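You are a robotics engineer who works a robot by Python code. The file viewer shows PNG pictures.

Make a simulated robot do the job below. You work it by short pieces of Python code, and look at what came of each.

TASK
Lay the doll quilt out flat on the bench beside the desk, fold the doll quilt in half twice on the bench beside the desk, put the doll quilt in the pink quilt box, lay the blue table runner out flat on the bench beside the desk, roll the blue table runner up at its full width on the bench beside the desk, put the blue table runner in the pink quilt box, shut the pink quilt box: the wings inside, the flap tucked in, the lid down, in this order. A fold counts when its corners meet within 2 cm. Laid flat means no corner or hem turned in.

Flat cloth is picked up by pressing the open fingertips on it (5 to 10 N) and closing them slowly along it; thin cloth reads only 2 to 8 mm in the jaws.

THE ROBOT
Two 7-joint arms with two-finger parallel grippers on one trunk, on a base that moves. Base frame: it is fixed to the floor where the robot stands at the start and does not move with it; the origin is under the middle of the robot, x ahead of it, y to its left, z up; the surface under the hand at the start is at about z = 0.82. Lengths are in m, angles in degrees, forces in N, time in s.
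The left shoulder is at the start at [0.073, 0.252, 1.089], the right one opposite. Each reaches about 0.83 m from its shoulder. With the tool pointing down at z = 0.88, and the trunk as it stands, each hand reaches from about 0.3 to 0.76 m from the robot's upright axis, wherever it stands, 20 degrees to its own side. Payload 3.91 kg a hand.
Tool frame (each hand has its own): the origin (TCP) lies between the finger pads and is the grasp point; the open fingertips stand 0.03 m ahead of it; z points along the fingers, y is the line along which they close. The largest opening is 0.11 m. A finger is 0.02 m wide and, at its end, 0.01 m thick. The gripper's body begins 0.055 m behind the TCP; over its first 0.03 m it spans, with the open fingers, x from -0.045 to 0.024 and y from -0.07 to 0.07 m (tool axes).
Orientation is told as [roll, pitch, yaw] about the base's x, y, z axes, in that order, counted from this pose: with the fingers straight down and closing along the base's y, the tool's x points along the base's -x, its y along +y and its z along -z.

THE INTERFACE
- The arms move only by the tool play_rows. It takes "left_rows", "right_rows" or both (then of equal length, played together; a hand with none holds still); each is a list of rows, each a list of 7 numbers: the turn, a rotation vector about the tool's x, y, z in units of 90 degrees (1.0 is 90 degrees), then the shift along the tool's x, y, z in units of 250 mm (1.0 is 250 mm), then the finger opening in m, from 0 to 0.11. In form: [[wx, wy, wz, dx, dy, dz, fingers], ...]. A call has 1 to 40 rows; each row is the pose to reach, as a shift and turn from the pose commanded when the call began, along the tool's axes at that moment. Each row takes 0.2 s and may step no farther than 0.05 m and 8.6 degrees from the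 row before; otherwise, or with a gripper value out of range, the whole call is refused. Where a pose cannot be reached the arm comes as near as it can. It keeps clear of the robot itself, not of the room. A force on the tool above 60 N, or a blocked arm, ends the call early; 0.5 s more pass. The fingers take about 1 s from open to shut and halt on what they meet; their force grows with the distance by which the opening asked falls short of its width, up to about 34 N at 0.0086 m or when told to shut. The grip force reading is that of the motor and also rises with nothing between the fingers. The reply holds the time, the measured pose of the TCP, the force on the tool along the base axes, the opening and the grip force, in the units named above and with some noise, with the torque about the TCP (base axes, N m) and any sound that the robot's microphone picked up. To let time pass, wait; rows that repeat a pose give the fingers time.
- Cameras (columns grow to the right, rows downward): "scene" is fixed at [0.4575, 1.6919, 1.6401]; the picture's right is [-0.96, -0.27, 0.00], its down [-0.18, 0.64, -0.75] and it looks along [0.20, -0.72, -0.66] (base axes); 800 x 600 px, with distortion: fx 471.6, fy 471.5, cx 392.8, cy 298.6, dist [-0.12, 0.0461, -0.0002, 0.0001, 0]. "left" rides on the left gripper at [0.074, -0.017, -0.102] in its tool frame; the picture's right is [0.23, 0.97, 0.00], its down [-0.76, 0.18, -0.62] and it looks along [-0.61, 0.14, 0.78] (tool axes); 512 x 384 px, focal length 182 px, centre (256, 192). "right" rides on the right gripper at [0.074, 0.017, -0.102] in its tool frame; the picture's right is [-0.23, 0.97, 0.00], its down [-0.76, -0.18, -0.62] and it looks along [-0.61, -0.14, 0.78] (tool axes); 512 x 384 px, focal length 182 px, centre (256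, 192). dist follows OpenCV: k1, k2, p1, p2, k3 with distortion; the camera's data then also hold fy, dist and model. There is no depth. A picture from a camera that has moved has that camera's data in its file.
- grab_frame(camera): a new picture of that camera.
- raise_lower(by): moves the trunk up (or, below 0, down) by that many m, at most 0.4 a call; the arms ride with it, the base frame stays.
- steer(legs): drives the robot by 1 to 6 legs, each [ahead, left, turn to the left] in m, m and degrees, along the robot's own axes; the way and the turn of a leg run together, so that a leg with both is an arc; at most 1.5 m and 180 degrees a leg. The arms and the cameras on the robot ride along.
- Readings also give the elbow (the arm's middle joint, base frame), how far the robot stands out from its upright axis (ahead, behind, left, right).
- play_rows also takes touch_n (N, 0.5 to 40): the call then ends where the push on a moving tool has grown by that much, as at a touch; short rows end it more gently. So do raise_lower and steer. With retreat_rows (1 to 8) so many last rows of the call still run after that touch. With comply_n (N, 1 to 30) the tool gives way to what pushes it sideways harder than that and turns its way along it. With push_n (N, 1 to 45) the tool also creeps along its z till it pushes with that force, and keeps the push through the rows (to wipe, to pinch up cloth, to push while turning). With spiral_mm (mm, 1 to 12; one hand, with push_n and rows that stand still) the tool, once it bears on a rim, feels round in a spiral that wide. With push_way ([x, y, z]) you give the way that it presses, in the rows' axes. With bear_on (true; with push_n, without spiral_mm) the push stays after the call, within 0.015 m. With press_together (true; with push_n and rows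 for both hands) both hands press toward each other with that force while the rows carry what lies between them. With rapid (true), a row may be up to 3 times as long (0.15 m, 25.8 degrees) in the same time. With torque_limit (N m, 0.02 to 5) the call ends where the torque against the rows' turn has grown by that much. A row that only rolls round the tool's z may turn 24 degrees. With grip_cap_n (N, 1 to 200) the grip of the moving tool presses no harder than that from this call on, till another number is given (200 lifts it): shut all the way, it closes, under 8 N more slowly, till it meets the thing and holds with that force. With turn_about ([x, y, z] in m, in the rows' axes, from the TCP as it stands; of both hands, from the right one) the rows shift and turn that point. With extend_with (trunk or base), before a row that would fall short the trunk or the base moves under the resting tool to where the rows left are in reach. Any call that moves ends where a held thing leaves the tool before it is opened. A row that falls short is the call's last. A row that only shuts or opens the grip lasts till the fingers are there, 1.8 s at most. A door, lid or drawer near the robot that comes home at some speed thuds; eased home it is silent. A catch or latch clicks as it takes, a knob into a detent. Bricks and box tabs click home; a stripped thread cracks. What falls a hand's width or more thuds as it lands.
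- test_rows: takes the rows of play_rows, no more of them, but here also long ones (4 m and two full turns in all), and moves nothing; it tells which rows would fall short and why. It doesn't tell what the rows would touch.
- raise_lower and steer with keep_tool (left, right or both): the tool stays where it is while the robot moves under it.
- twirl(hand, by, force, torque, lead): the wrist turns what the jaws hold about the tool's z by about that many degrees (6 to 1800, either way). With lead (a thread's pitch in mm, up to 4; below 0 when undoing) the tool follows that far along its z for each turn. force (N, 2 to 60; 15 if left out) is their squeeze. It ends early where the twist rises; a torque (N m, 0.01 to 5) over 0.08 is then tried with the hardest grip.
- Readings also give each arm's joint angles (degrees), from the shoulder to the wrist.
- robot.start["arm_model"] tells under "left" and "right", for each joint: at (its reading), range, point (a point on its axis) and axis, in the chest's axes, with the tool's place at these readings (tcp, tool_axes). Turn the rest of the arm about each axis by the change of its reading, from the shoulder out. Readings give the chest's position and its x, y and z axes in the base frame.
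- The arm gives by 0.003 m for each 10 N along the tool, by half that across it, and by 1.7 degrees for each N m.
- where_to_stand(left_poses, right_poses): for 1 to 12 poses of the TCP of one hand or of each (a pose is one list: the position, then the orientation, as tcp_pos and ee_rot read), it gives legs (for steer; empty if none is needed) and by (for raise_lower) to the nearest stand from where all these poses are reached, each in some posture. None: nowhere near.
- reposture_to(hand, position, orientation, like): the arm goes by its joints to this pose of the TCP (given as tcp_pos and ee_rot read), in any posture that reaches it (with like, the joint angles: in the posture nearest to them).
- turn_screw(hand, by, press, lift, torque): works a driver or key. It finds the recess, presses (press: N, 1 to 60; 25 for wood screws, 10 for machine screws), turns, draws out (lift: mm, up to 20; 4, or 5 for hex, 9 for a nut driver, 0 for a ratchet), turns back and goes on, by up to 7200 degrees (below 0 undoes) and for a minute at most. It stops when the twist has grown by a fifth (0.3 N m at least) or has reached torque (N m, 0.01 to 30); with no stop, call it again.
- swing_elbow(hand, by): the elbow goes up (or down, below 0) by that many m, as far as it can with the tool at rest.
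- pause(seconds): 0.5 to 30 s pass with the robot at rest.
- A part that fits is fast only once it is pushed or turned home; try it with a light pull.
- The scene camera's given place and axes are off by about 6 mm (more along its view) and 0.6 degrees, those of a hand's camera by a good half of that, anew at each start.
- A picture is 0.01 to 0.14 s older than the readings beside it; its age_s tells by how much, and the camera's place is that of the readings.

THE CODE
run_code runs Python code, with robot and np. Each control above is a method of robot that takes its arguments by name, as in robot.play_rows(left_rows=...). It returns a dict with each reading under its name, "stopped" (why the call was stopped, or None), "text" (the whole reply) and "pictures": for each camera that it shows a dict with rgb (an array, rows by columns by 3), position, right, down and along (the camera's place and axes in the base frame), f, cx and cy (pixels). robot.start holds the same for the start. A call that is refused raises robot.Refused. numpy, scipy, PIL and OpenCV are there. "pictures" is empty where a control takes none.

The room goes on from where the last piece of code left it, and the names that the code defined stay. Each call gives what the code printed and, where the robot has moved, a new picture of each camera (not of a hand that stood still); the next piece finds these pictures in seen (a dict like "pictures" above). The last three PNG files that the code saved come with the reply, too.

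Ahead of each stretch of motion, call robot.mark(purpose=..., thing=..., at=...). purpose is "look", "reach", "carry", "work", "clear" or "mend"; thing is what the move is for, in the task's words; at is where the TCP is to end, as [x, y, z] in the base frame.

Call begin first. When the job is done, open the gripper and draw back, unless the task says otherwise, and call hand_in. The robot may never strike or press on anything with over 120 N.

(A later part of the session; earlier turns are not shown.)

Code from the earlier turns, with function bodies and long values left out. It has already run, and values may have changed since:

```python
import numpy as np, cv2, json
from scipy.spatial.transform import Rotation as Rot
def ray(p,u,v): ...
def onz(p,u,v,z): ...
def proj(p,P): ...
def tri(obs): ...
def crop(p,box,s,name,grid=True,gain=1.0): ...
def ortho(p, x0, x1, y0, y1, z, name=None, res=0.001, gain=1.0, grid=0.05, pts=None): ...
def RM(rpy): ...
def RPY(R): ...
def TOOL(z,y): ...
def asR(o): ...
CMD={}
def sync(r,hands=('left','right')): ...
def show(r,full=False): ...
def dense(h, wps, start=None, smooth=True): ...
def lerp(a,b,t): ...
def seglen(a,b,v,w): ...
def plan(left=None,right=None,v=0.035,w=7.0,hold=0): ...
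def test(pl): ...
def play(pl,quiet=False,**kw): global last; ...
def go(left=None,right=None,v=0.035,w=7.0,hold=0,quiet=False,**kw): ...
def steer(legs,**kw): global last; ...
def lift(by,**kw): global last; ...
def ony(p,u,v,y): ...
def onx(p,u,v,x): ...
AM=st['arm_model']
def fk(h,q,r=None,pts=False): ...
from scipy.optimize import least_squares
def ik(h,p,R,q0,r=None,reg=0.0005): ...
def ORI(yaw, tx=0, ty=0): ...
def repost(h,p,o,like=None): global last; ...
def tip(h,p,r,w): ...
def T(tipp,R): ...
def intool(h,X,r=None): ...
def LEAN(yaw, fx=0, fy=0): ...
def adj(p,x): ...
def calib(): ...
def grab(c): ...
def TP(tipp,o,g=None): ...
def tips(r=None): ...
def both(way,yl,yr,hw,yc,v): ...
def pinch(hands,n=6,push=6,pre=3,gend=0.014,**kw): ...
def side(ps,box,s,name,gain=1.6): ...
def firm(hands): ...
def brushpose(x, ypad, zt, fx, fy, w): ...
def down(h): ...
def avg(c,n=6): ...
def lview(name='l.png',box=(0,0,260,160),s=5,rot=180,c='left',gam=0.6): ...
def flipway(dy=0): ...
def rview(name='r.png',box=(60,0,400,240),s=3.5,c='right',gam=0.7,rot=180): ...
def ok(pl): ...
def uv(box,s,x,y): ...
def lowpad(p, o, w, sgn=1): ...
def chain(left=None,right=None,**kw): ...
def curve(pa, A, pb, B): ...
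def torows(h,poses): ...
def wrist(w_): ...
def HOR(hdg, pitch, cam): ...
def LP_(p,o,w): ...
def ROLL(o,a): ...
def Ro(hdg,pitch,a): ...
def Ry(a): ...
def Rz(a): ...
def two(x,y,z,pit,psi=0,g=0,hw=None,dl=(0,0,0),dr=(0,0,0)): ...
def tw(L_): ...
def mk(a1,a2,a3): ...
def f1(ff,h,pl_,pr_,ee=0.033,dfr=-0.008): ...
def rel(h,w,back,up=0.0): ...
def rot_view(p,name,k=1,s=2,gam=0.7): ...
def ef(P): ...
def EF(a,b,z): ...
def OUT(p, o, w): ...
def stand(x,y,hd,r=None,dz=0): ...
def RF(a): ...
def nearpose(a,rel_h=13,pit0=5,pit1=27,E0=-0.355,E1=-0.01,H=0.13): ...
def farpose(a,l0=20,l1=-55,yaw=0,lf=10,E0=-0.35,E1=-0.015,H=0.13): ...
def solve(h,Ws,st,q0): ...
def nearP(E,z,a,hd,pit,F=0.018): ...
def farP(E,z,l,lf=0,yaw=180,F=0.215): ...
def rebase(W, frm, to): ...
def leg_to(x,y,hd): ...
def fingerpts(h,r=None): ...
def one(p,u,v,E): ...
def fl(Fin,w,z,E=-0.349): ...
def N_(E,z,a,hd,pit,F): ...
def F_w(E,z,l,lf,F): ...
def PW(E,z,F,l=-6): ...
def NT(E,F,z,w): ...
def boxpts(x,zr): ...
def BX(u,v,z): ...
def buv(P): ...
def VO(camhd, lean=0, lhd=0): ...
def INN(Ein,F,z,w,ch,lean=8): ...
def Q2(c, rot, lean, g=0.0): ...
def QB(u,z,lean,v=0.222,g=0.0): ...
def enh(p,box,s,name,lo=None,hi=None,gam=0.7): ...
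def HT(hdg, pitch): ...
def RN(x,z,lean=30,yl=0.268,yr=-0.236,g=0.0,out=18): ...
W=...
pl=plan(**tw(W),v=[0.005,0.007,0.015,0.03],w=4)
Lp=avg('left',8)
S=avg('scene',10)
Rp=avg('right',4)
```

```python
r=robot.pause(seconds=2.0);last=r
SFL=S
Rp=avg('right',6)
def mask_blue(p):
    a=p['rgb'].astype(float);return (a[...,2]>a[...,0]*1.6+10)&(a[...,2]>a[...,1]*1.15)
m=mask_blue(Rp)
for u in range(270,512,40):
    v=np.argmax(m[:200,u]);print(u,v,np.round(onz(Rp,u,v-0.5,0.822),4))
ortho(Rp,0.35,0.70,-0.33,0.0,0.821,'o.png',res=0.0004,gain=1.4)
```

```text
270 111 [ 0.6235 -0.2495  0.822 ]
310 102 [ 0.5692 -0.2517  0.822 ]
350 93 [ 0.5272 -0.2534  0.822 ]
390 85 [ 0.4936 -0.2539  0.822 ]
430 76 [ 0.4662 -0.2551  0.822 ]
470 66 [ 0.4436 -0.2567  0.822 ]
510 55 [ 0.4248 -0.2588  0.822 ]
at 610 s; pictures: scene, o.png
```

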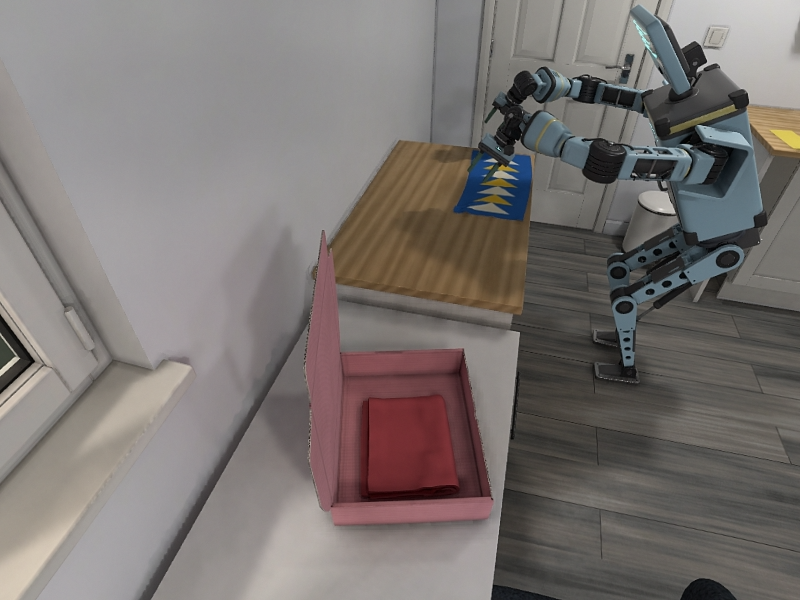

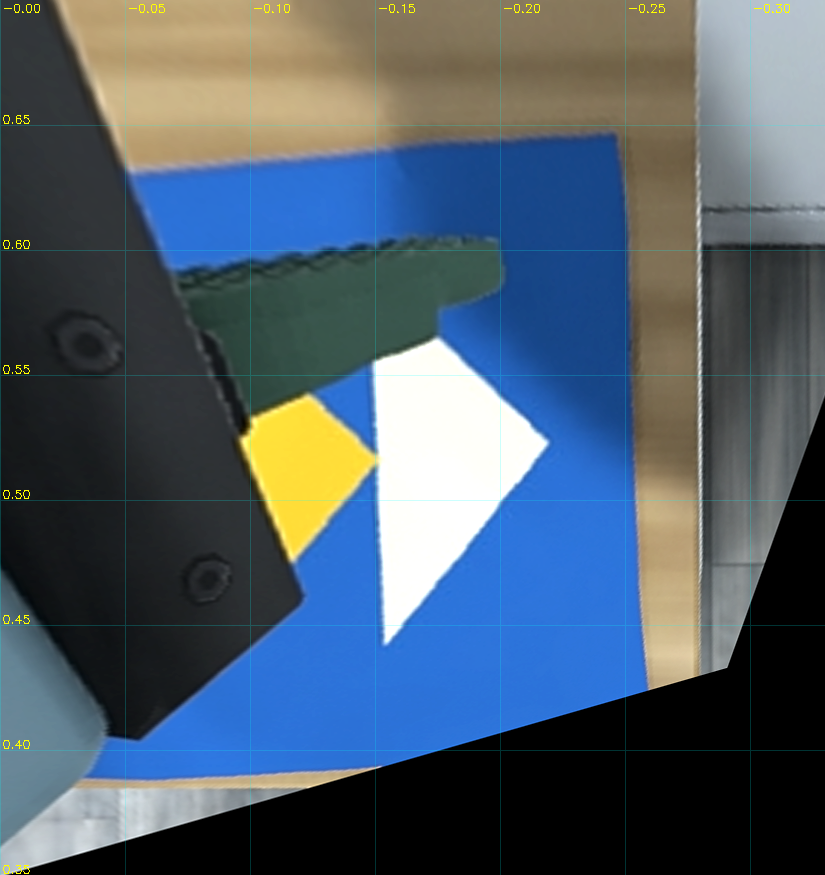

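```python
def Rx(a): return Rot.from_euler('x',a,degrees=True).as_matrix()
def RO(h,th,sg): return Rx(-th)@HOR(90-sg,0,'L' if h=='left' else 'R')
XL,XR=0.44,0.60
def RP(y,z,th,g=0.0,sL=12,sR=-6,dy=(0,0),dz=(0,0)): return (TP([XL,y+dy[0],z+dz[0]],RO('left',th,sL),g),TP([XR,y+dy[1],z+dz[1]],RO('right',th,sR),g))
def segd(a0,a1,b0,b1):
    A=np.linspace(a0,a1,12);B=np.linspace(b0,b1,12);return np.min(np.linalg.norm(A[:,None]-B[None],axis=2))
def evalst(b,Ws,dz=0,verbose=False):
    st=stand(*b,dz=dz);res={}
    for k,h in enumerate(('left','right')):
        res[h]=solve(h,[w[k] for w in Ws],st,[115,35,-85,95,70,-80,-20])
    m=min(min(x[2] if x[1]<0.05 else -x[1] for x in res[h]) for h in res)
    ds=[]
    for i in range(len(Ws)):
        JL=fk('left',res['left'][i][0],st,True)[2];JR=fk('right',res['right'][i][0],st,True)[2]
        ds.append(min(segd(JL[3],JL[5],JR[3],JR[5]),segd(JL[5],Ws[i][0][0],JR[3],JR[5]),segd(JL[3],JL[5],JR[5],Ws[i][1][0])))
        if verbose: print(res['left'][i][0].round(),res['left'][i][1],res['right'][i][0].round(),res['right'][i][1],JL[3].round(2),JR[3].round(2))
    return round(m,1),round(min(ds),3)
Ws=[RP(-0.29,0.87,45,sL=25),RP(-0.285,0.81,10,sL=35),RP(-0.27,0.86,60,sL=25),RP(-0.205,0.838,130,sL=20),RP(-0.21,0.825,78),RP(-0.10,0.84,125)]
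for hd in (15,30,45,60):
    for bx,by in [(0.05,-0.40),(0.10,-0.40),(0.10,-0.50),(0.05,-0.50),(0.12,-0.32),(0.18,-0.58)]:
        print(hd,bx,by,[evalst((bx,by,hd),Ws,dz) for dz in(0,0.12)])
```

```text
15 0.05 -0.4 [(-11.3, np.float64(0.197)), (-12.1, np.float64(0.197))]
15 0.1 -0.4 [(-10.1, np.float64(0.213)), (-10.9, np.float64(0.213))]
15 0.1 -0.5 [(-16.6, np.float64(0.213)), (-17.3, np.float64(0.203))]
15 0.05 -0.5 [(-17.6, np.float64(0.185)), (-18.4, np.float64(0.183))]
15 0.12 -0.32 [(-10.8, np.float64(0.206)), (-10.1, np.float64(0.202))]
15 0.18 -0.58 [(-21.1, np.float64(0.183)), (-21.7, np.float64(0.22))]
30 0.05 -0.4 [(-7.5, np.float64(0.18)), (-6.7, np.float64(0.165))]
30 0.1 -0.4 [(-8.8, np.float64(0.195)), (-7.4, np.float64(0.201))]
30 0.1 -0.5 [(-10.3, np.float64(0.209)), (-11.3, np.float64(0.218))]
30 0.05 -0.5 [(-11.5, np.float64(0.195)), (-12.5, np.float64(0.206))]
30 0.12 -0.32 [(-12.7, np.float64(0.211)), (-5.5, np.float64(0.2))]
30 0.18 -0.58 [(-14.4, np.float64(0.225)), (-15.2, np.float64(0.224))]
45 0.05 -0.4 [(-5.0, np.float64(0.177)), (-2.4, np.float64(0.189))]
45 0.1 -0.4 [(-4.7, np.float64(0.209)), (-3.2, np.float64(0.196))]
45 0.1 -0.5 [(-5.3, np.float64(0.196)), (-6.5, np.float64(0.203))]
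45 0.05 -0.5 [(-6.7, np.float64(0.189)), (-7.9, np.float64(0.197))]
45 0.12 -0.32 [(-9.6, np.float64(0.225)), (-3.4, np.float64(0.225))]
45 0.18 -0.58 [(-8.6, np.float64(0.219)), (-9.7, np.float64(0.225))]
60 0.05 -0.4 [(-8.4, np.float64(0.219)), (-5.4, np.float64(0.215))]
60 0.1 -0.4 [(-6.3, np.float64(0.225)), (-2.7, np.float64(0.223))]
60 0.1 -0.5 [(-1.9, np.float64(0.193)), (-2.0, np.float64(0.202))]
60 0.05 -0.5 [(-3.3, np.float64(0.185)), (-3.4, np.float64(0.197))]
60 0.12 -0.32 [(-6.9, np.float64(0.224)), (-4.0, np.float64(0.225))]
60 0.18 -0.58 [(-3.8, np.float64(0.21)), (-5.1, np.float64(0.215))]
at 610 s; pictures: none, as the robot has not moved
```

```python
for b,dz in [((0.10,-0.50,60),0.0),((0.10,-0.50,60),0.12),((0.10,-0.42,45),0.12)]:
    print(b,dz);print(evalst(b,Ws,dz,True))
```

```text
(0.1, -0.5, 60) 0.0
[ 106.  -21.  -97.  107.   31. -113.   45.] 1.868 [111.  99. -94. 136.  82. -34. -85.] 0.0 [ 0.19 -0.13  1.01] [ 0.64 -0.75  1.09]
[  72.  -19. -109.   92.  -38. -113.    6.] 0.0 [  93.   91. -114.  122.   71.   32. -100.] 0.0 [ 0.13 -0.21  0.85] [ 0.65 -0.72  1.06]
[  60.  -21.  -70.  108.  -14. -113.   -1.] 1.435 [118.  86. -95. 130.  84. -54. -77.] 0.0 [ 0.12 -0.25  0.83] [ 0.67 -0.68  1.08]
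[  66.  -19.  -26.   85.   50. -113.    4.] 0.0 [ 123.   28. -109.   66.  110. -113.  -81.] 0.0 [ 0.13 -0.2   0.85] [ 0.62 -0.36  1.09]
[  84.  -13.  -67.   94.   34. -113.   21.] 0.0 [ 122.   64. -100.  112.   89.  -69.  -73.] 0.0 [ 0.14 -0.14  0.9 ] [ 0.69 -0.55  1.08]
[  87.  -10.  -34.   60.   64. -108.   -4.] 0.0 [ 120.   -2. -145.   12.  138. -113. -110.] 0.448 [ 0.13 -0.1   0.93] [ 0.5  -0.26  1.06]
(-1.9, np.float64(0.193))
(0.1, -0.5, 60) 0.12
[  83.  -21. -105.   93.    7. -110.   37.] 0.0 [  97.   90. -104.  126.   52.  -16.  -68.] 0.0 [ 0.16 -0.18  1.01] [ 0.66 -0.71  1.19]
[  66.  -21. -120.   71.  -35. -104.   25.] 0.0 [  69.   74. -103.  102.   70.   46. -101.] 0.0 [ 0.12 -0.24  0.95] [ 0.66 -0.66  1.11]
[  65.  -13.  -84.   98.   -4. -103.   18.] 0.0 [ 93.  81. -90. 123.  67. -39. -74.] 0.0 [ 0.1  -0.21  0.94] [ 0.67 -0.66  1.17]
[ 61. -12. -33.  75.  51. -98.  -7.] 0.0 [ 104.   24.  -95.   53.   91. -111.  -86.] 0.0 [ 0.09 -0.2   0.94] [ 0.6  -0.35  1.11]
[  65.  -13.  -65.   87.   13. -102.    8.] 0.0 [ 94.  60. -84. 105.  75. -63. -75.] 0.0 [ 0.1  -0.2   0.95] [ 0.68 -0.55  1.12]
[  79.  -13.  -29.   48.   51. -100.  -20.] 0.0 [ 106.   -0. -102.   11.   94. -104. -107.] 1.993 [ 0.13 -0.13  1.01] [ 0.49 -0.27  1.11]
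(-2.0, np.float64(0.202))
(0.1, -0.42, 45) 0.12
[  94.  -21. -111.   99.   27. -113.   62.] 2.329 [  98.   80. -101.  123.   76.  -20.  -95.] 0.0 [ 0.27 -0.11  1.06] [ 0.62 -0.72  1.17]
[  55.  -20. -110.   67.  -46. -113.   21.] 0.0 [  80.   68. -110.   99.   54.   41.  -89.] 0.0 [ 0.16 -0.21  0.92] [ 0.62 -0.68  1.1 ]
[  51.  -14.  -78.  103.  -22. -112.   17.] 0.0 [ 110.   70. -108.  120.   74.  -38.  -83.] 0.0 [ 0.13 -0.19  0.91] [ 0.64 -0.66  1.17]
[  42.  -13.  -22.  100.   37. -105.   -1.] 0.0 [ 109.   11. -109.   54.   99. -106.  -90.] 0.0 [ 0.1  -0.19  0.89] [ 0.59 -0.35  1.13]
[  50.  -12.  -58.  100.   -4. -111.   11.] 0.0 [104.  49. -97. 103.  78. -61. -80.] 0.0 [ 0.13 -0.17  0.91] [ 0.66 -0.55  1.13]
[  56.   -9.  -15.   87.   39. -113.   -8.] 0.0 [ 106.  -12. -107.   11.   94. -104. -110.] 1.772 [ 0.13 -0.11  0.92] [ 0.48 -0.26  1.11]
(-2.3, np.float64(0.197))
at 610 s; pictures: none, as the robot has not moved
```

```python
Ws=[RP(-0.29,0.87,45,sL=25),RP(-0.285,0.81,12,sL=28),RP(-0.27,0.86,60,sL=22),RP(-0.205,0.838,130,sL=15),RP(-0.21,0.825,78),RP(-0.12,0.84,122)]
for b in [(0.20,-0.58,60),(0.25,-0.60,65),(0.25,-0.60,75),(0.30,-0.60,70),(0.30,-0.62,80),(0.35,-0.62,75),(0.35,-0.60,85),(0.40,-0.62,80),(0.40,-0.58,85),(0.40,-0.62,90)]:
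    print(b,[evalst(b,Ws,dz) for dz in(0,0.12)])
```

```text
(0.2, -0.58, 60) [(-4.1, np.float64(0.21)), (-2.8, np.float64(0.215))]
(0.25, -0.6, 65) [(-3.8, np.float64(0.216)), (-1.9, np.float64(0.22))]
(0.25, -0.6, 75) [(-5.3, np.float64(0.225)), (-0.7, np.float64(0.224))]
(0.3, -0.6, 70) [(-5.8, np.float64(0.225)), (-0.9, np.float64(0.224))]
(0.3, -0.62, 80) [(-7.4, np.float64(0.224)), (-2.4, np.float64(0.225))]
(0.35, -0.62, 75) [(-7.0, np.float64(0.224)), (-1.8, np.float64(0.225))]
(0.35, -0.6, 85) [(-11.5, np.float64(0.224)), (-5.2, np.float64(0.224))]
(0.4, -0.62, 80) [(-18.7, np.float64(0.177)), (-13.1, np.float64(0.227))]
(0.4, -0.58, 85) [(-12.4, np.float64(0.114)), (-5.6, np.float64(0.224))]
(0.4, -0.62, 90) [(-18.9, np.float64(0.145)), (-5.3, np.float64(0.224))]
at 610 s; pictures: none, as the robot has not moved
```

```python
for b,dz in [((0.30,-0.60,70),0.12),((0.30,-0.62,70),0.16),((0.35,-0.66,75),0.16)]:
    print(b,dz);print(evalst(b,Ws,dz,True))
print(last['chest position'],last['chest axes'])
```

```text
(0.3, -0.6, 70) 0.12
[  84.    9. -110.  131.   -3. -111.   33.] 0.0 [ 16.  33. -17. 142.  21. -68. -74.] 0.91 [ 0.15 -0.19  1.  ] [ 0.71 -0.72  0.92]
[  74.    5. -127.  106.  -41. -113.   26.] 0.0 [ -2.  26. -16. 120.   9.  -2. -85.] 0.0 [ 0.16 -0.24  0.95] [ 0.65 -0.8   0.94]
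[  75.   17.  -91.  130.    9. -102.   22.] 0.0 [ 32.  29. -23. 137.  27. -92. -70.] 0.0 [ 0.11 -0.21  0.97] [ 0.72 -0.64  0.91]
[  68.   12.  -44.   83.   77. -103.  -12.] 0.0 [  97.   14.  -82.   57.   92. -113.  -62.] 0.0 [ 0.12 -0.22  0.96] [ 0.72 -0.35  1.07]
[  67.   16.  -66.  115.   28. -100.    3.] 0.0 [ 83.  42. -74. 113.  56. -78. -44.] 0.0 [ 0.1  -0.23  0.95] [ 0.83 -0.49  1.05]
[  76.    7.  -40.   68.   67. -107.  -24.] 0.0 [ 101.   -6.  -68.   18.   69. -110.  -85.] 0.001 [ 0.16 -0.2   0.99] [ 0.61 -0.3   1.1 ]
(-0.9, np.float64(0.224))
(0.3, -0.62, 70) 0.16
[  81.   14. -110.  125.   -8. -102.   31.] 0.0 [ 81.  61. -99. 136.  -1. -54. -10.] 0.0 [ 0.13 -0.22  1.03] [ 0.87 -0.6   1.12]
[  76.    3. -132.   98.  -35. -110.   35.] 0.0 [  68.   51. -111.  110.  -71.  -61.   36.] 0.0 [ 0.17 -0.26  0.99] [ 0.84 -0.6   1.06]
[  84.   19. -101.  125.   12.  -92.   31.] 0.0 [ 114.   49. -125.  129.   25.  -51.   -4.] 0.0 [ 0.1  -0.2   1.04] [ 0.86 -0.5   1.2 ]
[ 73.  14. -54.  73.  83. -94. -19.] 0.0 [  97.    6.  -88.   39.   91. -108.  -73.] 0.0 [ 0.12 -0.23  1.01] [ 0.67 -0.35  1.11]
[ 69.  18. -71. 108.  30. -91.   3.] 0.0 [ 82.  39. -77. 105.  55. -73. -46.] 0.0 [ 0.09 -0.24  0.99] [ 0.82 -0.49  1.08]
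[  79.    6.  -45.   56.   68. -101.  -32.] 0.0 [102.  -9. -99.  11.  98. -98. -88.] 2.027 [ 0.17 -0.21  1.04] [ 0.59 -0.32  1.14]
(-2.0, np.float64(0.223))
(0.35, -0.66, 75) 0.16
[  80.   24. -106.  128.   -9.  -92.   24.] 0.0 [  82.   54. -100.  134.   -1.  -64.   -5.] 0.0 [ 0.08 -0.27  1.03] [ 0.9  -0.55  1.1 ]
[  74.   14. -126.  102.  -45.  -98.   31.] 0.0 [  70.   45. -112.  109.  -63.  -68.   31.] 0.0 [ 0.13 -0.3   0.99] [ 0.86 -0.56  1.04]
[  86.   26. -101.  126.   14.  -82.   25.] 0.0 [ 104.   47. -112.  128.   27.  -60.   -5.] 0.0 [ 0.08 -0.25  1.06] [ 0.89 -0.48  1.16]
[ 78.  12. -56.  63.  85. -97. -29.] 0.0 [  95.   -1.  -77.   27.   82. -110.  -74.] 0.001 [ 0.15 -0.27  1.03] [ 0.66 -0.35  1.11]
[ 70.  21. -68. 106.  33. -87.  -6.] 0.0 [ 75.  33. -67. 102.  49. -80. -45.] 0.0 [ 0.09 -0.3   1.  ] [ 0.82 -0.49  1.04]
[  86.    2.  -45.   39.   67. -101.  -45.] 0.0 [102.  -8. -91.  11.  93. -96. -84.] 2.937 [ 0.21 -0.25  1.07] [ 0.62 -0.34  1.14]
(-2.9, np.float64(0.224))
[-0.095, 0.0085, 1.0951] [[0.8591, -0.0016, -0.5118], [0.0019, 1.0, 0.0], [0.5118, -0.001, 0.8591]]
at 610 s; pictures: none, as the robot has not moved
```

```python
Ws=[RP(-0.29,0.87,45,sL=45,sR=5),RP(-0.285,0.81,12,sL=55,sR=5),RP(-0.27,0.86,60,sL=50,sR=10),RP(-0.205,0.838,130,sL=45,sR=15),RP(-0.21,0.825,78,sL=15,sR=-3),RP(-0.12,0.84,120,sL=15,sR=0)]
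for hd in (15,30,45):
    for bx,by in [(0.0,-0.35),(0.0,-0.45),(0.08,-0.35),(0.08,-0.45),(0.08,-0.52)]:
        print(hd,bx,by,[evalst((bx,by,hd),Ws,dz) for dz in(0.0,0.14)])
```

```text
15 0.0 -0.35 [(-6.7, np.float64(0.167)), (-8.1, np.float64(0.176))]
15 0.0 -0.45 [(-12.7, np.float64(0.176)), (-13.8, np.float64(0.16))]
15 0.08 -0.35 [(-7.1, np.float64(0.189)), (-5.8, np.float64(0.192))]
15 0.08 -0.45 [(-10.8, np.float64(0.194)), (-11.8, np.float64(0.202))]
15 0.08 -0.52 [(-15.3, np.float64(0.201)), (-16.3, np.float64(0.2))]
30 0.0 -0.35 [(-1.6, np.float64(0.155)), (-3.3, np.float64(0.169))]
30 0.0 -0.45 [(-7.1, np.float64(0.166)), (-8.6, np.float64(0.176))]
30 0.08 -0.35 [(-7.0, np.float64(0.196)), (-1.9, np.float64(0.181))]
30 0.08 -0.45 [(-4.6, np.float64(0.187)), (-6.1, np.float64(0.192))]
30 0.08 -0.52 [(-9.1, np.float64(0.191)), (-10.3, np.float64(0.203))]
45 0.0 -0.35 [(-4.5, np.float64(0.198)), (-2.3, np.float64(0.195))]
45 0.0 -0.45 [(-2.4, np.float64(0.166)), (-4.1, np.float64(0.177))]
45 0.08 -0.35 [(-2.2, np.float64(0.211)), (2.0, np.float64(0.21))]
45 0.08 -0.45 [(-2.7, np.float64(0.19)), (-1.5, np.float64(0.188))]
45 0.08 -0.52 [(-4.0, np.float64(0.184)), (-5.6, np.float64(0.192))]
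at 610 s; pictures: none, as the robot has not moved
```

```python
def mg(h,W,st,q0s=([115,35,-85,95,70,-80,-20],[80,20,-60,100,20,-90,0])):
    best=-99
    for q0 in q0s:
        rg=np.array(AM[h]['range']);q0=np.array(q0,float)
        def f(q):
            P,Rt=fk(h,q,st);c=(q-rg.mean(1))/(rg[:,1]-rg[:,0])*2
            return np.concatenate([(P-W[0])*300,Rot.from_matrix(Rt.T@W[1]).as_rotvec(degrees=True),0.3*c**5])
        s=least_squares(f,q0,bounds=(rg[:,0]+.5,rg[:,1]-.5),max_nfev=40);e=np.linalg.norm(s.fun[:6])
        m=float(np.min(np.minimum(s.x-rg[:,0],rg[:,1]-s.x))) if e<0.3 else -e
        best=max(best,m)
        if best>8: break
    return int(round(best))
WA=[RP(-0.29,0.87,45,sL=45,sR=5),RP(-0.285,0.81,12,sL=55,sR=5),RP(-0.205,0.838,130,sL=45,sR=15)]
WB=[RP(y,0.83,th,sL=12,sR=-3) for y,th in[(-0.21,78),(-0.14,120),(-0.04,120),(0.06,120)]]
for b in [(0.08,-0.35,45),(0.10,-0.38,45),(0.10,-0.40,55),(0.10,-0.30,45),(0.10,-0.30,30)]:
    for dz in (0.07,0.15):
        st=stand(*b,dz=dz)
        print(b,dz,'A',[(mg('left',w[0],st),mg('right',w[1],st)) for w in WA],'B',[(mg('left',w[0],st),mg('right',w[1],st)) for w in WB])
```

```text
(0.08, -0.35, 45) 0.07 A [(2, 9), (9, 31), (27, 16)] B [(9, 28), (37, 20), (44, 11), (42, -18)]
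(0.08, -0.35, 45) 0.15 A [(6, 18), (7, 43), (37, 18)] B [(10, 34), (35, 22), (41, -4), (43, -22)]
(0.1, -0.38, 45) 0.07 A [(7, 6), (15, 28), (23, 16)] B [(14, 28), (43, 19), (46, -3), (41, -22)]
(0.1, -0.38, 45) 0.15 A [(11, 15), (14, 43), (34, 18)] B [(16, 35), (41, 22), (46, -7), (44, -26)]
(0.1, -0.4, 55) 0.07 A [(6, 2), (15, 25), (32, 16)] B [(8, 22), (31, 20), (34, 14), (32, -16)]
(0.1, -0.4, 55) 0.15 A [(11, 12), (13, 41), (40, 18)] B [(10, 29), (29, 23), (31, -1), (26, -20)]
(0.1, -0.3, 45) 0.07 A [(-2, 5), (5, 29), (23, 16)] B [(3, 18), (35, 21), (44, 18), (46, -6)]
(0.1, -0.3, 45) 0.15 A [(2, 14), (2, 21), (34, 18)] B [(6, 25), (34, 24), (42, 20), (47, -11)]
(0.1, -0.3, 30) 0.07 A [(1, 13), (8, 34), (13, 17)] B [(14, 32), (26, 19), (30, -2), (39, -21)]
(0.1, -0.3, 30) 0.15 A [(6, 21), (5, 49), (25, 17)] B [(16, 39), (34, 21), (38, -7), (47, -25)]
at 610 s; pictures: none, as the robot has not moved
```

```python
robot.mark(purpose='reach',thing='blue table runner',at=[0.523,-0.205,0.852])
o0=VO(-90,0,0)
pl=plan(left=[TP([0.43,0.19,0.95],VO(120,22,0),0.05),TP([0.30,0.13,0.95],VO(135,20,-20),0.05)],right=[TP([0.535,-0.207,0.87],VO(-90,6,0),0.108),TP([0.523,-0.205,0.8285],o0,0.108)],v=0.035)
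if ok(pl):
    r=play(pl)
    robot.mark(purpose='work',thing='blue table runner',at=[0.523,-0.25,0.852])
    p,R_,g=CMD['right']
    rows=[(p,R_,g)]*4+[lerp((p,R_,g),(p+[0,-0.0445,0],VO(-92.5,0,0),g),(k+1)/6) for k in range(6)]
    r=play({'right':rows},push_n=5)
print(tips())
Rp=avg('right',4);ortho(Rp,0.35,0.70,-0.35,-0.1,0.821,'o.png',res=0.0004,gain=1.4)
```

```text
every row is in reach
t 612.2 stopped: None
  left [0.2901, 0.1336, 0.9789] [8.8, -18.2, -46.5] F [0.0, 0.5, -0.3] w 0.0503 gf 0.0 q [121.6, 41.2, -76.5, 128.9, 80.7, -92.7, 41.5]
  right [0.522, -0.2066, 0.8593] [-0.2, 0.2, 90.2] F [0.3, -0.3, 0.6] w 0.1084 gf 0.0 q [111.6, 20.4, -76.5, 51.8, 76.7, -92.7, -60.1]
  | left joints allow a turn about the tool's z of: [210.0, -130.0]
  | right joints allow a turn about the tool's z of: [230.0, -110.0]
  | stops so far: 1
t 614.7 stopped: None
  left [0.2901, 0.1338, 0.9789] [8.7, -18.3, -46.6] F [-0.3, -0.9, -0.3] w 0.0503 gf 0.1 q [121.5, 41.2, -76.5, 128.8, 80.8, -92.7, 41.4]
  right [0.523, -0.2493, 0.852] [-0.2, -0.1, 87.5] F [-0.1, 1.8, 5.2] w 0.1083 gf 0.1 q [110.3, 24.6, -75.2, 51.9, 76.3, -92.1, -61.8]
  | right joints allow a turn about the tool's z of: [240.0, -110.0]
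  | stops so far: 1
{'left': array([0.2998, 0.1302, 0.9507]), 'right': array([ 0.5231, -0.2493,  0.822 ])}
at 615 s; pictures: scene, right, left, o.png
```

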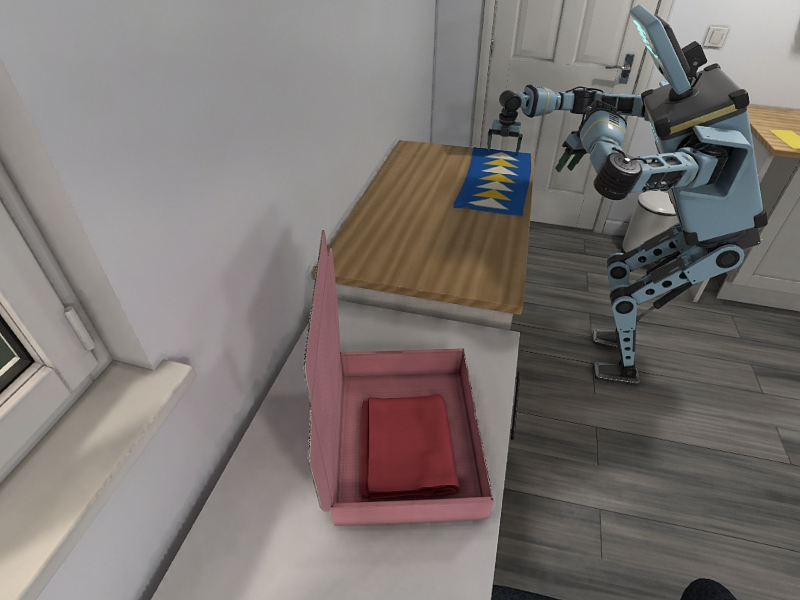

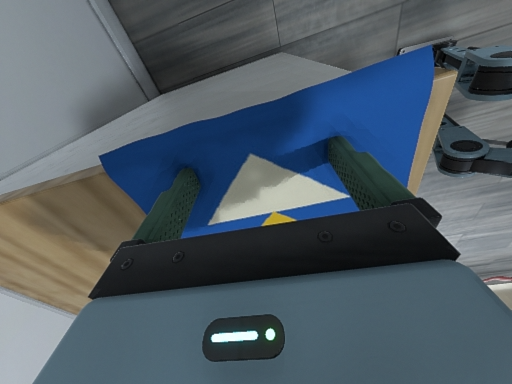

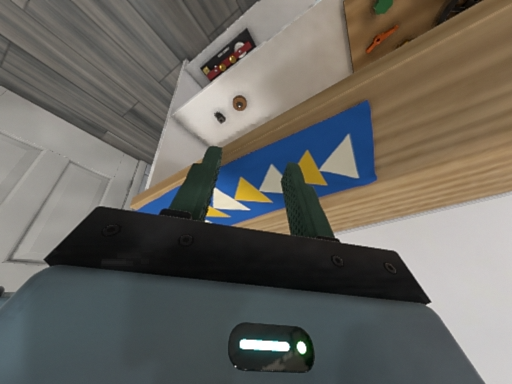

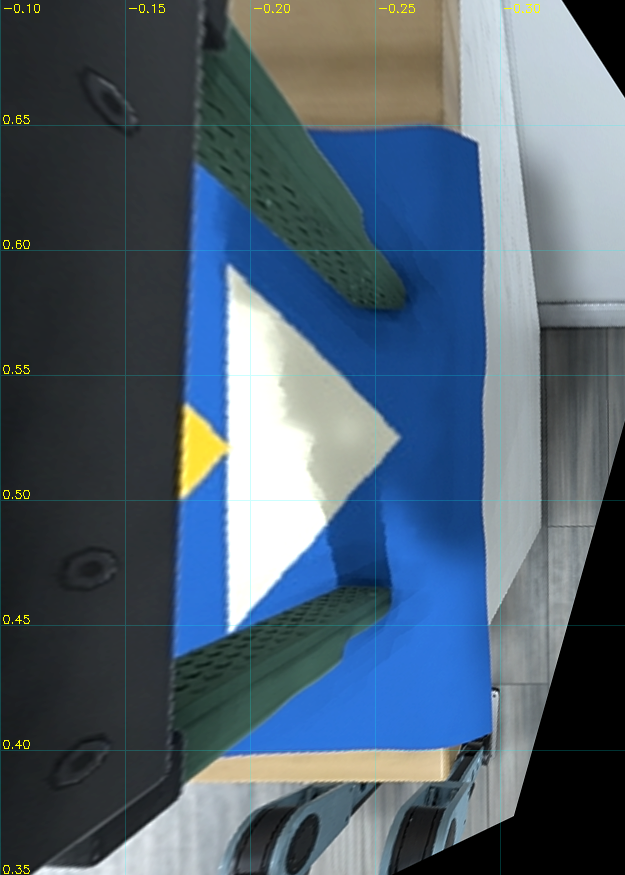

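```python
p,R_,g=CMD['right']
r=play({'right':[(p+[0,-0.0025,0],R_,g),(p+[0,-0.0048,0],R_,g)]},push_n=5,quiet=True)
robot.mark(purpose='reach',thing='blue table runner',at=[0.60,-0.32,0.90])
pl=plan(right=[TP([0.521,-0.254,0.85],VO(-92,2,0),0.10),TP([0.45,-0.25,0.92],VO(-105,14,20),0.07),TP([0.33,-0.24,0.94],VO(-125,20,45),0.04)],v=[0.02,0.04,0.04])
if ok(pl): r=play(pl)
print(leg_to(0.10,-0.39,45))
```

```text
every row is in reach
t 617.8 stopped: None
  left [0.2902, 0.1337, 0.9789] [8.7, -18.2, -46.6] F [-0.4, -0.4, 0.7] w 0.0503 gf 0.1 q [122.0, 41.1, -76.1, 128.8, 81.3, -93.0, 41.4]
  right [0.3236, -0.2488, 0.9662] [-3.6, -19.6, 55.9] F [0.7, -0.7, 0.7] w 0.0402 gf 0.0 q [104.7, 61.7, -58.7, 121.8, 88.0, -89.0, 2.4]
  | right joints allow a turn about the tool's z of: [170.0, -170.0]
  | stops so far: 1
[0.08204569000014433, -0.4784129676822156, 45.1]
at 618 s; pictures: scene, right
```

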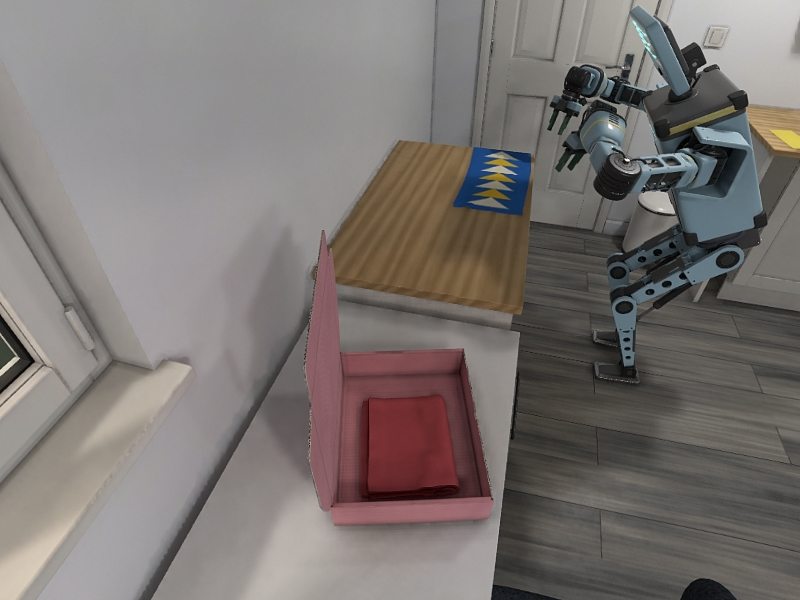

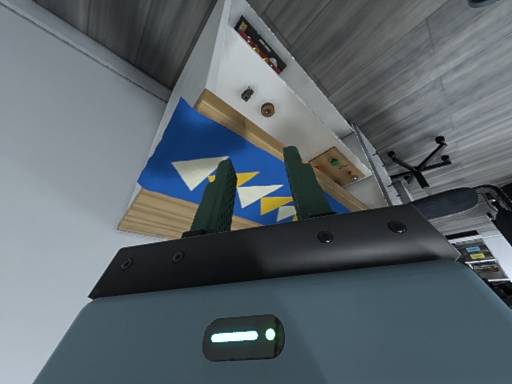

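```python
print('door foot',onz(S,560,225,0),onz(S,600,233,0))
r=steer([leg_to(0.10,-0.39,45)])
r=lift(0.13,keep_tool='both')
print(tips())
Lp=avg('left',3);Rp=avg('right',3)
```

```text
door foot [ 0.1093 -1.1316  0.    ] [-0.1477 -1.1068  0.    ]
t 622.3 stopped: None
  left [0.3253, 0.0066, 0.9795] [8.7, -18.1, -2.1] F [1.1, -0.9, 0.9] w 0.0503 gf 0.0 q [122.0, 41.1, -76.1, 128.8, 81.2, -93.0, 41.4]
  right [0.6158, -0.2423, 0.9644] [-3.5, -19.6, 100.2] F [0.2, 0.2, -0.1] w 0.0402 gf 0.0 q [104.6, 61.7, -58.7, 121.7, 87.9, -89.0, 2.3]
  | stops so far: 1
[0.0997, -0.3934, 44.2] [0.52, 0.307, 0.518, 0.609]
t 625.0 stopped: None
  left [0.3236, 0.007, 0.9785] [8.6, -18.1, -2.1] F [0.6, 0.5, 0.2] w 0.0503 gf 0.0 q [97.6, 40.7, -93.0, 121.0, 62.5, -76.6, 38.4]
  right [0.6155, -0.2419, 0.964] [-3.4, -19.4, 100.2] F [0.3, 0.3, -0.2] w 0.0402 gf 0.1 q [81.0, 58.9, -73.2, 111.9, 74.7, -70.7, -3.8]
  | stops so far: 1
[0.1071, -0.3817, 1.2285] [[0.6878, 0.6726, -0.2731], [-0.6991, 0.715, 0.0], [0.1953, 0.1909, 0.962]] [-0.476, 0.038]
{'left': array([0.333 , 0.0111, 0.9503]), 'right': array([ 0.6155, -0.2318,  0.9358])}
at 625 s; pictures: scene, right, left
```

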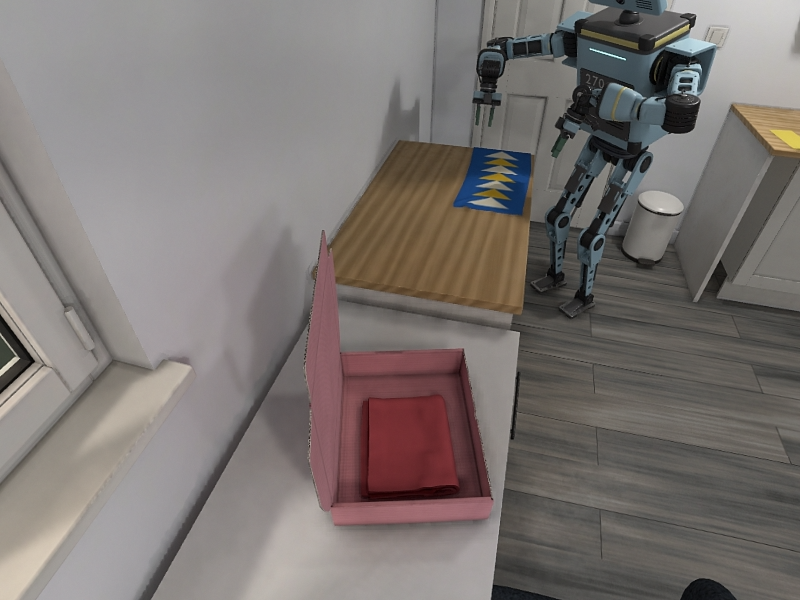

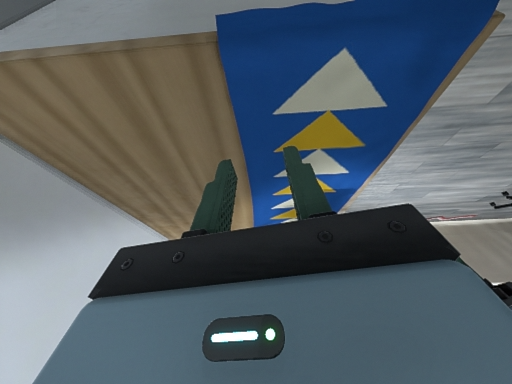

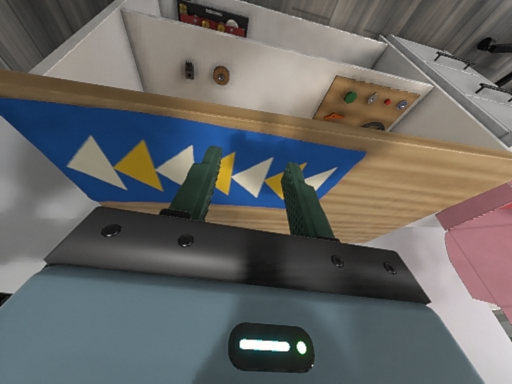

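```python
XL,XR=0.435,0.605
WA=[RP(-0.31,0.87,45,sL=45,sR=5),RP(-0.285,0.81,12,sL=50,sR=5),RP(-0.215,0.838,130,sL=40,sR=15),RP(-0.215,0.838,122,sL=40,sR=15)]
WB=[RP(y,0.83,th,sL=12,sR=-3) for y,th in[(-0.24,78),(-0.17,120),(-0.10,120),(-0.04,115)]]
st=last
print('A',[(mg('left',w[0],st),mg('right',w[1],st)) for w in WA],'B',[(mg('left',w[0],st),mg('right',w[1],st)) for w in WB])
for p in [(216,15),(220,32),(300,5),(370,0),(345,47),(386,106),(274,114),(100,43),(503,13)]: print(p,np.round(onz(Rp,*p,0.821),4))
```

```text
A [(11, 21), (12, 47), (40, 16), (37, 21)] B [(15, 42), (38, 19), (42, -7), (44, -14)]
(216, 15) [ 0.6435 -0.2968  0.821 ]
(220, 32) [ 0.6426 -0.2852  0.821 ]
(300, 5) [ 0.5718 -0.2985  0.821 ]
(370, 0) [ 0.514  -0.2979  0.821 ]
(345, 47) [ 0.5231 -0.2661  0.821 ]
(386, 106) [ 0.4474 -0.1983  0.821 ]
(274, 114) [ 0.5908 -0.197   0.821 ]
(100, 43) [ 0.7572 -0.2843  0.821 ]
(503, 13) [ 0.3925 -0.2825  0.821 ]
at 625 s; pictures: none, as the robot has not moved
```

```python
XL,XR=0.445,0.605
def LOW(h,x,y,z,th,sg,w):
    o=RO(h,th,sg);return LP_([x,y,z],o,w)
for sL in (25,35,45):
    Wl=[TP([0.40,-0.16,0.93],RO('left',68,sL),0.045),TP([0.43,-0.31,0.885],RO('left',42,sL),0.045),LOW('left',XL,-0.312,0.80,15,sL,0.045),LOW('left',XL,-0.29,0.797,12,sL,0.045)]
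    Wr=[TP([0.612,-0.27,0.915],RO('right',58,0),0.045),TP([0.608,-0.315,0.88],RO('right',38,3),0.045),LOW('right',XR,-0.308,0.80,15,5,0.045),LOW('right',XR,-0.284,0.797,12,5,0.045)]
    pl=plan(left=Wl,right=Wr,v=0.04,w=8);print(sL,len(pl['left']));ok(pl)
```

```text
25 21
left hand would fall short: row 15, 16, 17, 18, 19, 20, 21 (row 15: the arm would meet the robot's body; short by 0.037 m and 6.0 degrees; no clear posture reaches the last pose from here; it does with the base -0.141 m ahead and -0.141 to the left; with extend_with the robot looks for a place from which the rows are in reach)
35 21
left hand would fall short: row 15, 16, 17, 18, 19, 20, 21 (row 15: the arm would meet the robot's body; short by 0.018 m and 3.0 degrees; no clear posture reaches the last pose from here; it does with the base -0.071 m ahead and -0.071 to the left; with extend_with the robot looks for a place from which the rows are in reach)
45 21
left hand would fall short: row 16, 17, 18, 19, 20, 21 (row 16: the arm would meet the robot's body; short by 0.011 m and 2.0 degrees; no clear posture reaches the last pose from here; it does with the base -0.071 m ahead and -0.071 to the left; it does with the tool turned by [-15.0, 10.0, -24.0] degrees about the base axes; with extend_with the robot looks for a place from which the rows are in
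at 625 s; pictures: scene
```

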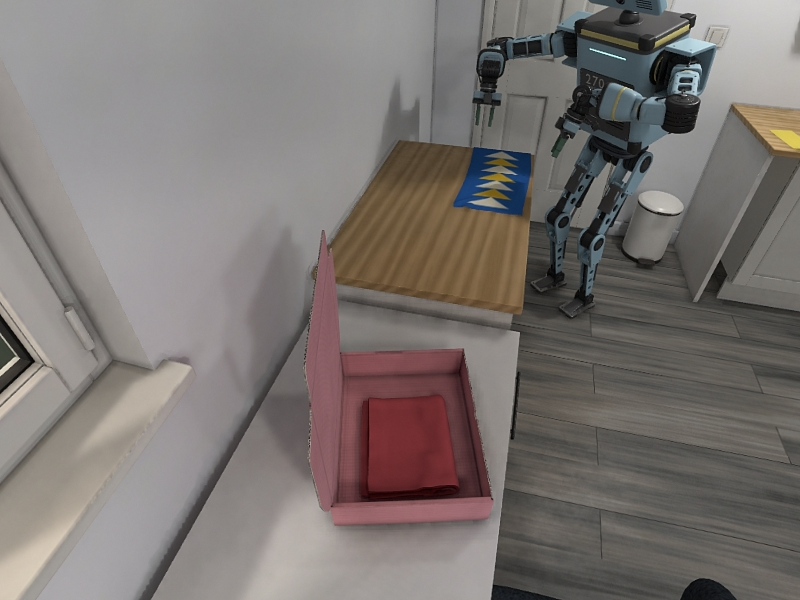

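```python
for sL,th in [(45,22),(45,28),(35,28),(55,22),(55,15),(30,33)]:
    Wl=[TP([0.41,-0.16,0.93],RO('left',68,sL),0.045),TP([0.44,-0.305,0.885],RO('left',45,sL),0.045),LOW('left',XL+0.005,-0.308,0.80,th+3,sL,0.045),LOW('left',XL+0.005,-0.29,0.795,th,sL,0.045)]
    Wr=[TP([0.612,-0.27,0.915],RO('right',58,0),0.045),TP([0.608,-0.315,0.88],RO('right',38,3),0.045),LOW('right',XR,-0.308,0.80,15,5,0.045),LOW('right',XR,-0.284,0.797,12,5,0.045)]
    pl=plan(left=Wl,right=Wr,v=0.04,w=8);print(sL,th,len(pl['left']));ok(pl)
```

```text
45 22 20
left hand would fall short: row 16, 17, 18, 19, 20 (row 16: the arm would meet the robot's body; short by 0.02 m and 3.0 degrees; no clear posture reaches the last pose from here; it does with the base -0.071 m ahead and -0.071 to the left; it does with the tool turned by [-21.0, 20.0, -8.0] degrees about the base axes; with extend_with the robot looks for a place from which the rows are in reach)
45 28 20
left hand would fall short: row 16, 17, 18, 19, 20 (row 16: the arm would meet the robot's body; short by 0.02 m and 3.0 degrees; no clear posture reaches the last pose from here; it does with the base -0.071 m ahead and -0.071 to the left; it does with the tool turned by [-11.0, 9.0, -5.0] degrees about the base axes; with extend_with the robot looks for a place from which the rows are in reach)
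35 28 20
left hand would fall short: row 15, 16, 17, 18, 19, 20 (row 15: the arm would meet the robot's body; short by 0.011 m and 2.0 degrees; no clear posture reaches the last pose from here; it does with the base -0.071 m ahead and -0.071 to the left; it does with the tool turned by [-9.0, 0.0, -12.0] degrees about the base axes; with extend_with the robot looks for a place from which the rows are in re
55 22 20
left hand would fall short: row 19 (row 19: the arm would meet the robot's body; short by 0.012 m and 3.0 degrees; the last pose is in reach with the trunk moved by -0.05 m; with extend_with the robot looks for a place from which the rows are in reach)
55 15 21
left hand would fall short: row 19, 20, 21 (row 19: the arm would meet the robot's body; short by 0.008 m and 3.0 degrees; the last pose is in reach with the trunk moved by -0.1 m; with extend_with the robot looks for a place from which the rows are in reach)
30 33 20
left hand would fall short: row 15, 16, 17, 18, 19, 20 (row 15: the arm would meet the robot's body; short by 0.021 m and 3.0 degrees; no clear posture reaches the last pose from here; it does with the base -0.071 m ahead and -0.071 to the left; it does with the tool turned by [-26.0, 13.0, -8.0] degrees about the base axes; with extend_with the robot looks for a place from which the rows are in r
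at 625 s; pictures: scene
```

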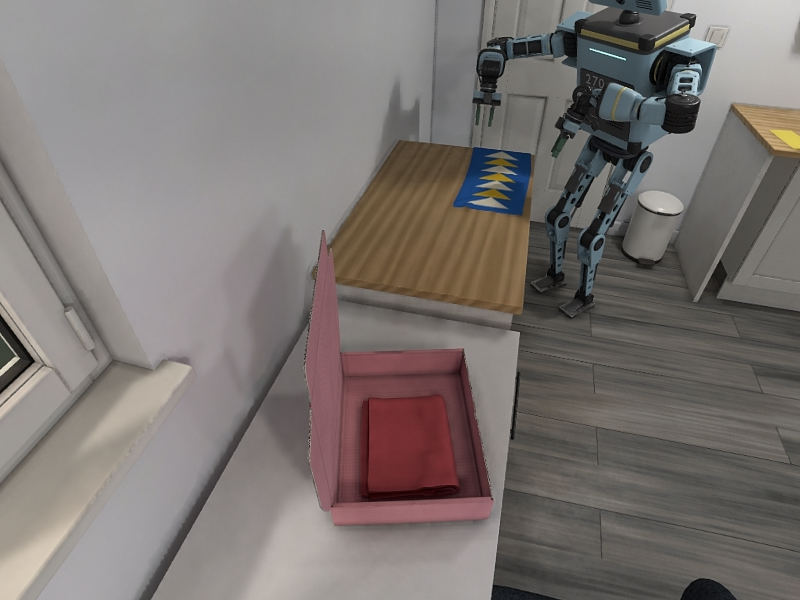

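```python
for sL,th in [(55,25),(62,22),(62,30),(70,20),(70,30),(78,20)]:
    Wl=[TP([0.38,-0.14,0.93],RO('left',72,sL-20),0.045),TP([0.42,-0.265,0.89],RO('left',50,sL-5),0.045),LOW('left',XL-0.005,-0.304,0.835,th+8,sL,0.045),LOW('left',XL,-0.303,0.80,th,sL,0.045),LOW('left',XL+0.005,-0.29,0.795,th,sL,0.045)]
    Wr=[TP([0.612,-0.27,0.915],RO('right',58,0),0.045),TP([0.608,-0.315,0.88],RO('right',38,3),0.045),LOW('right',XR,-0.315,0.83,25,5,0.045),LOW('right',XR,-0.308,0.80,15,5,0.045),LOW('right',XR,-0.284,0.797,12,5,0.045)]
    pl=plan(left=Wl,right=Wr,v=0.04,w=8);print(sL,th,len(pl['left']));ok(pl)
```

```text
55 25 21
every row is in reach
62 22 21
every row is in reach
62 30 20
every row is in reach
70 20 21
every row is in reach
70 30 20
every row is in reach
78 20 21
every row is in reach
at 625 s; pictures: scene
```

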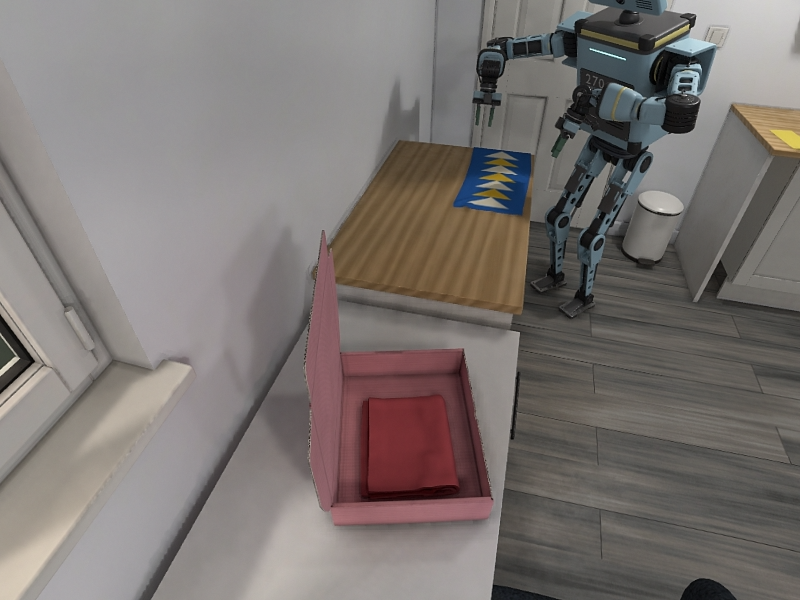

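```python
sL,thL=66,20
oLg=RO('left',thL,sL);oRg=RO('right',12,5)
tL=np.array([0.452,-0.291,0.798]);tR=np.array([0.605,-0.283,0.796])
Wl=[TP([0.36,-0.14,0.93],RO('left',72,sL-20),0.045),TP([0.385,-0.265,0.89],RO('left',48,sL-3),0.045),LP_(tL-oLg[:,2]*0.065+[0,0.002,0.012],RO('left',thL+5,sL),0.045),LP_(tL-oLg[:,2]*0.035,oLg,0.045)]
Wr=[TP([0.612,-0.27,0.915],RO('right',58,0),0.045),TP([0.608,-0.315,0.88],RO('right',38,3),0.045),LP_([XR,-0.318,0.815],RO('right',20,5),0.045),LP_(tR+[0,-0.022,0],oRg,0.045)]
pl=plan(left=Wl,right=Wr,v=0.035,w=7.5);print(len(pl['left']))
robot.mark(purpose='reach',thing='blue table runner',at=[0.60,-0.31,0.825])
if ok(pl): r=play(pl)
Lp=avg('left',4);Rp=avg('right',4)
rot_view(Lp,'l.png',3);rot_view(Rp,'r.png',1)
```

```text
21
every row is in reach
t 629.9 stopped: None
  left [0.3936, -0.3091, 0.8279] [81.6, -18.1, -64.6] F [0.3, -0.7, -0.3] w 0.0455 gf 0.1 q [52.7, -6.7, -120.5, 88.9, -45.3, -94.3, 32.9]
  right [0.6025, -0.3296, 0.8254] [-78.2, 1.3, 175.1] F [-0.2, 0.2, 0.0] w 0.0452 gf 0.1 q [7.7, 60.3, -34.3, 99.2, 16.0, 22.0, -64.3]
  | left joints allow a turn about the tool's z of: [80.0, -150.0]
  | right joints allow a turn about the tool's z of: [270.0, -170.0]
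  | stops so far: 1
at 630 s; pictures: scene, right, left, l.png, r.png
```

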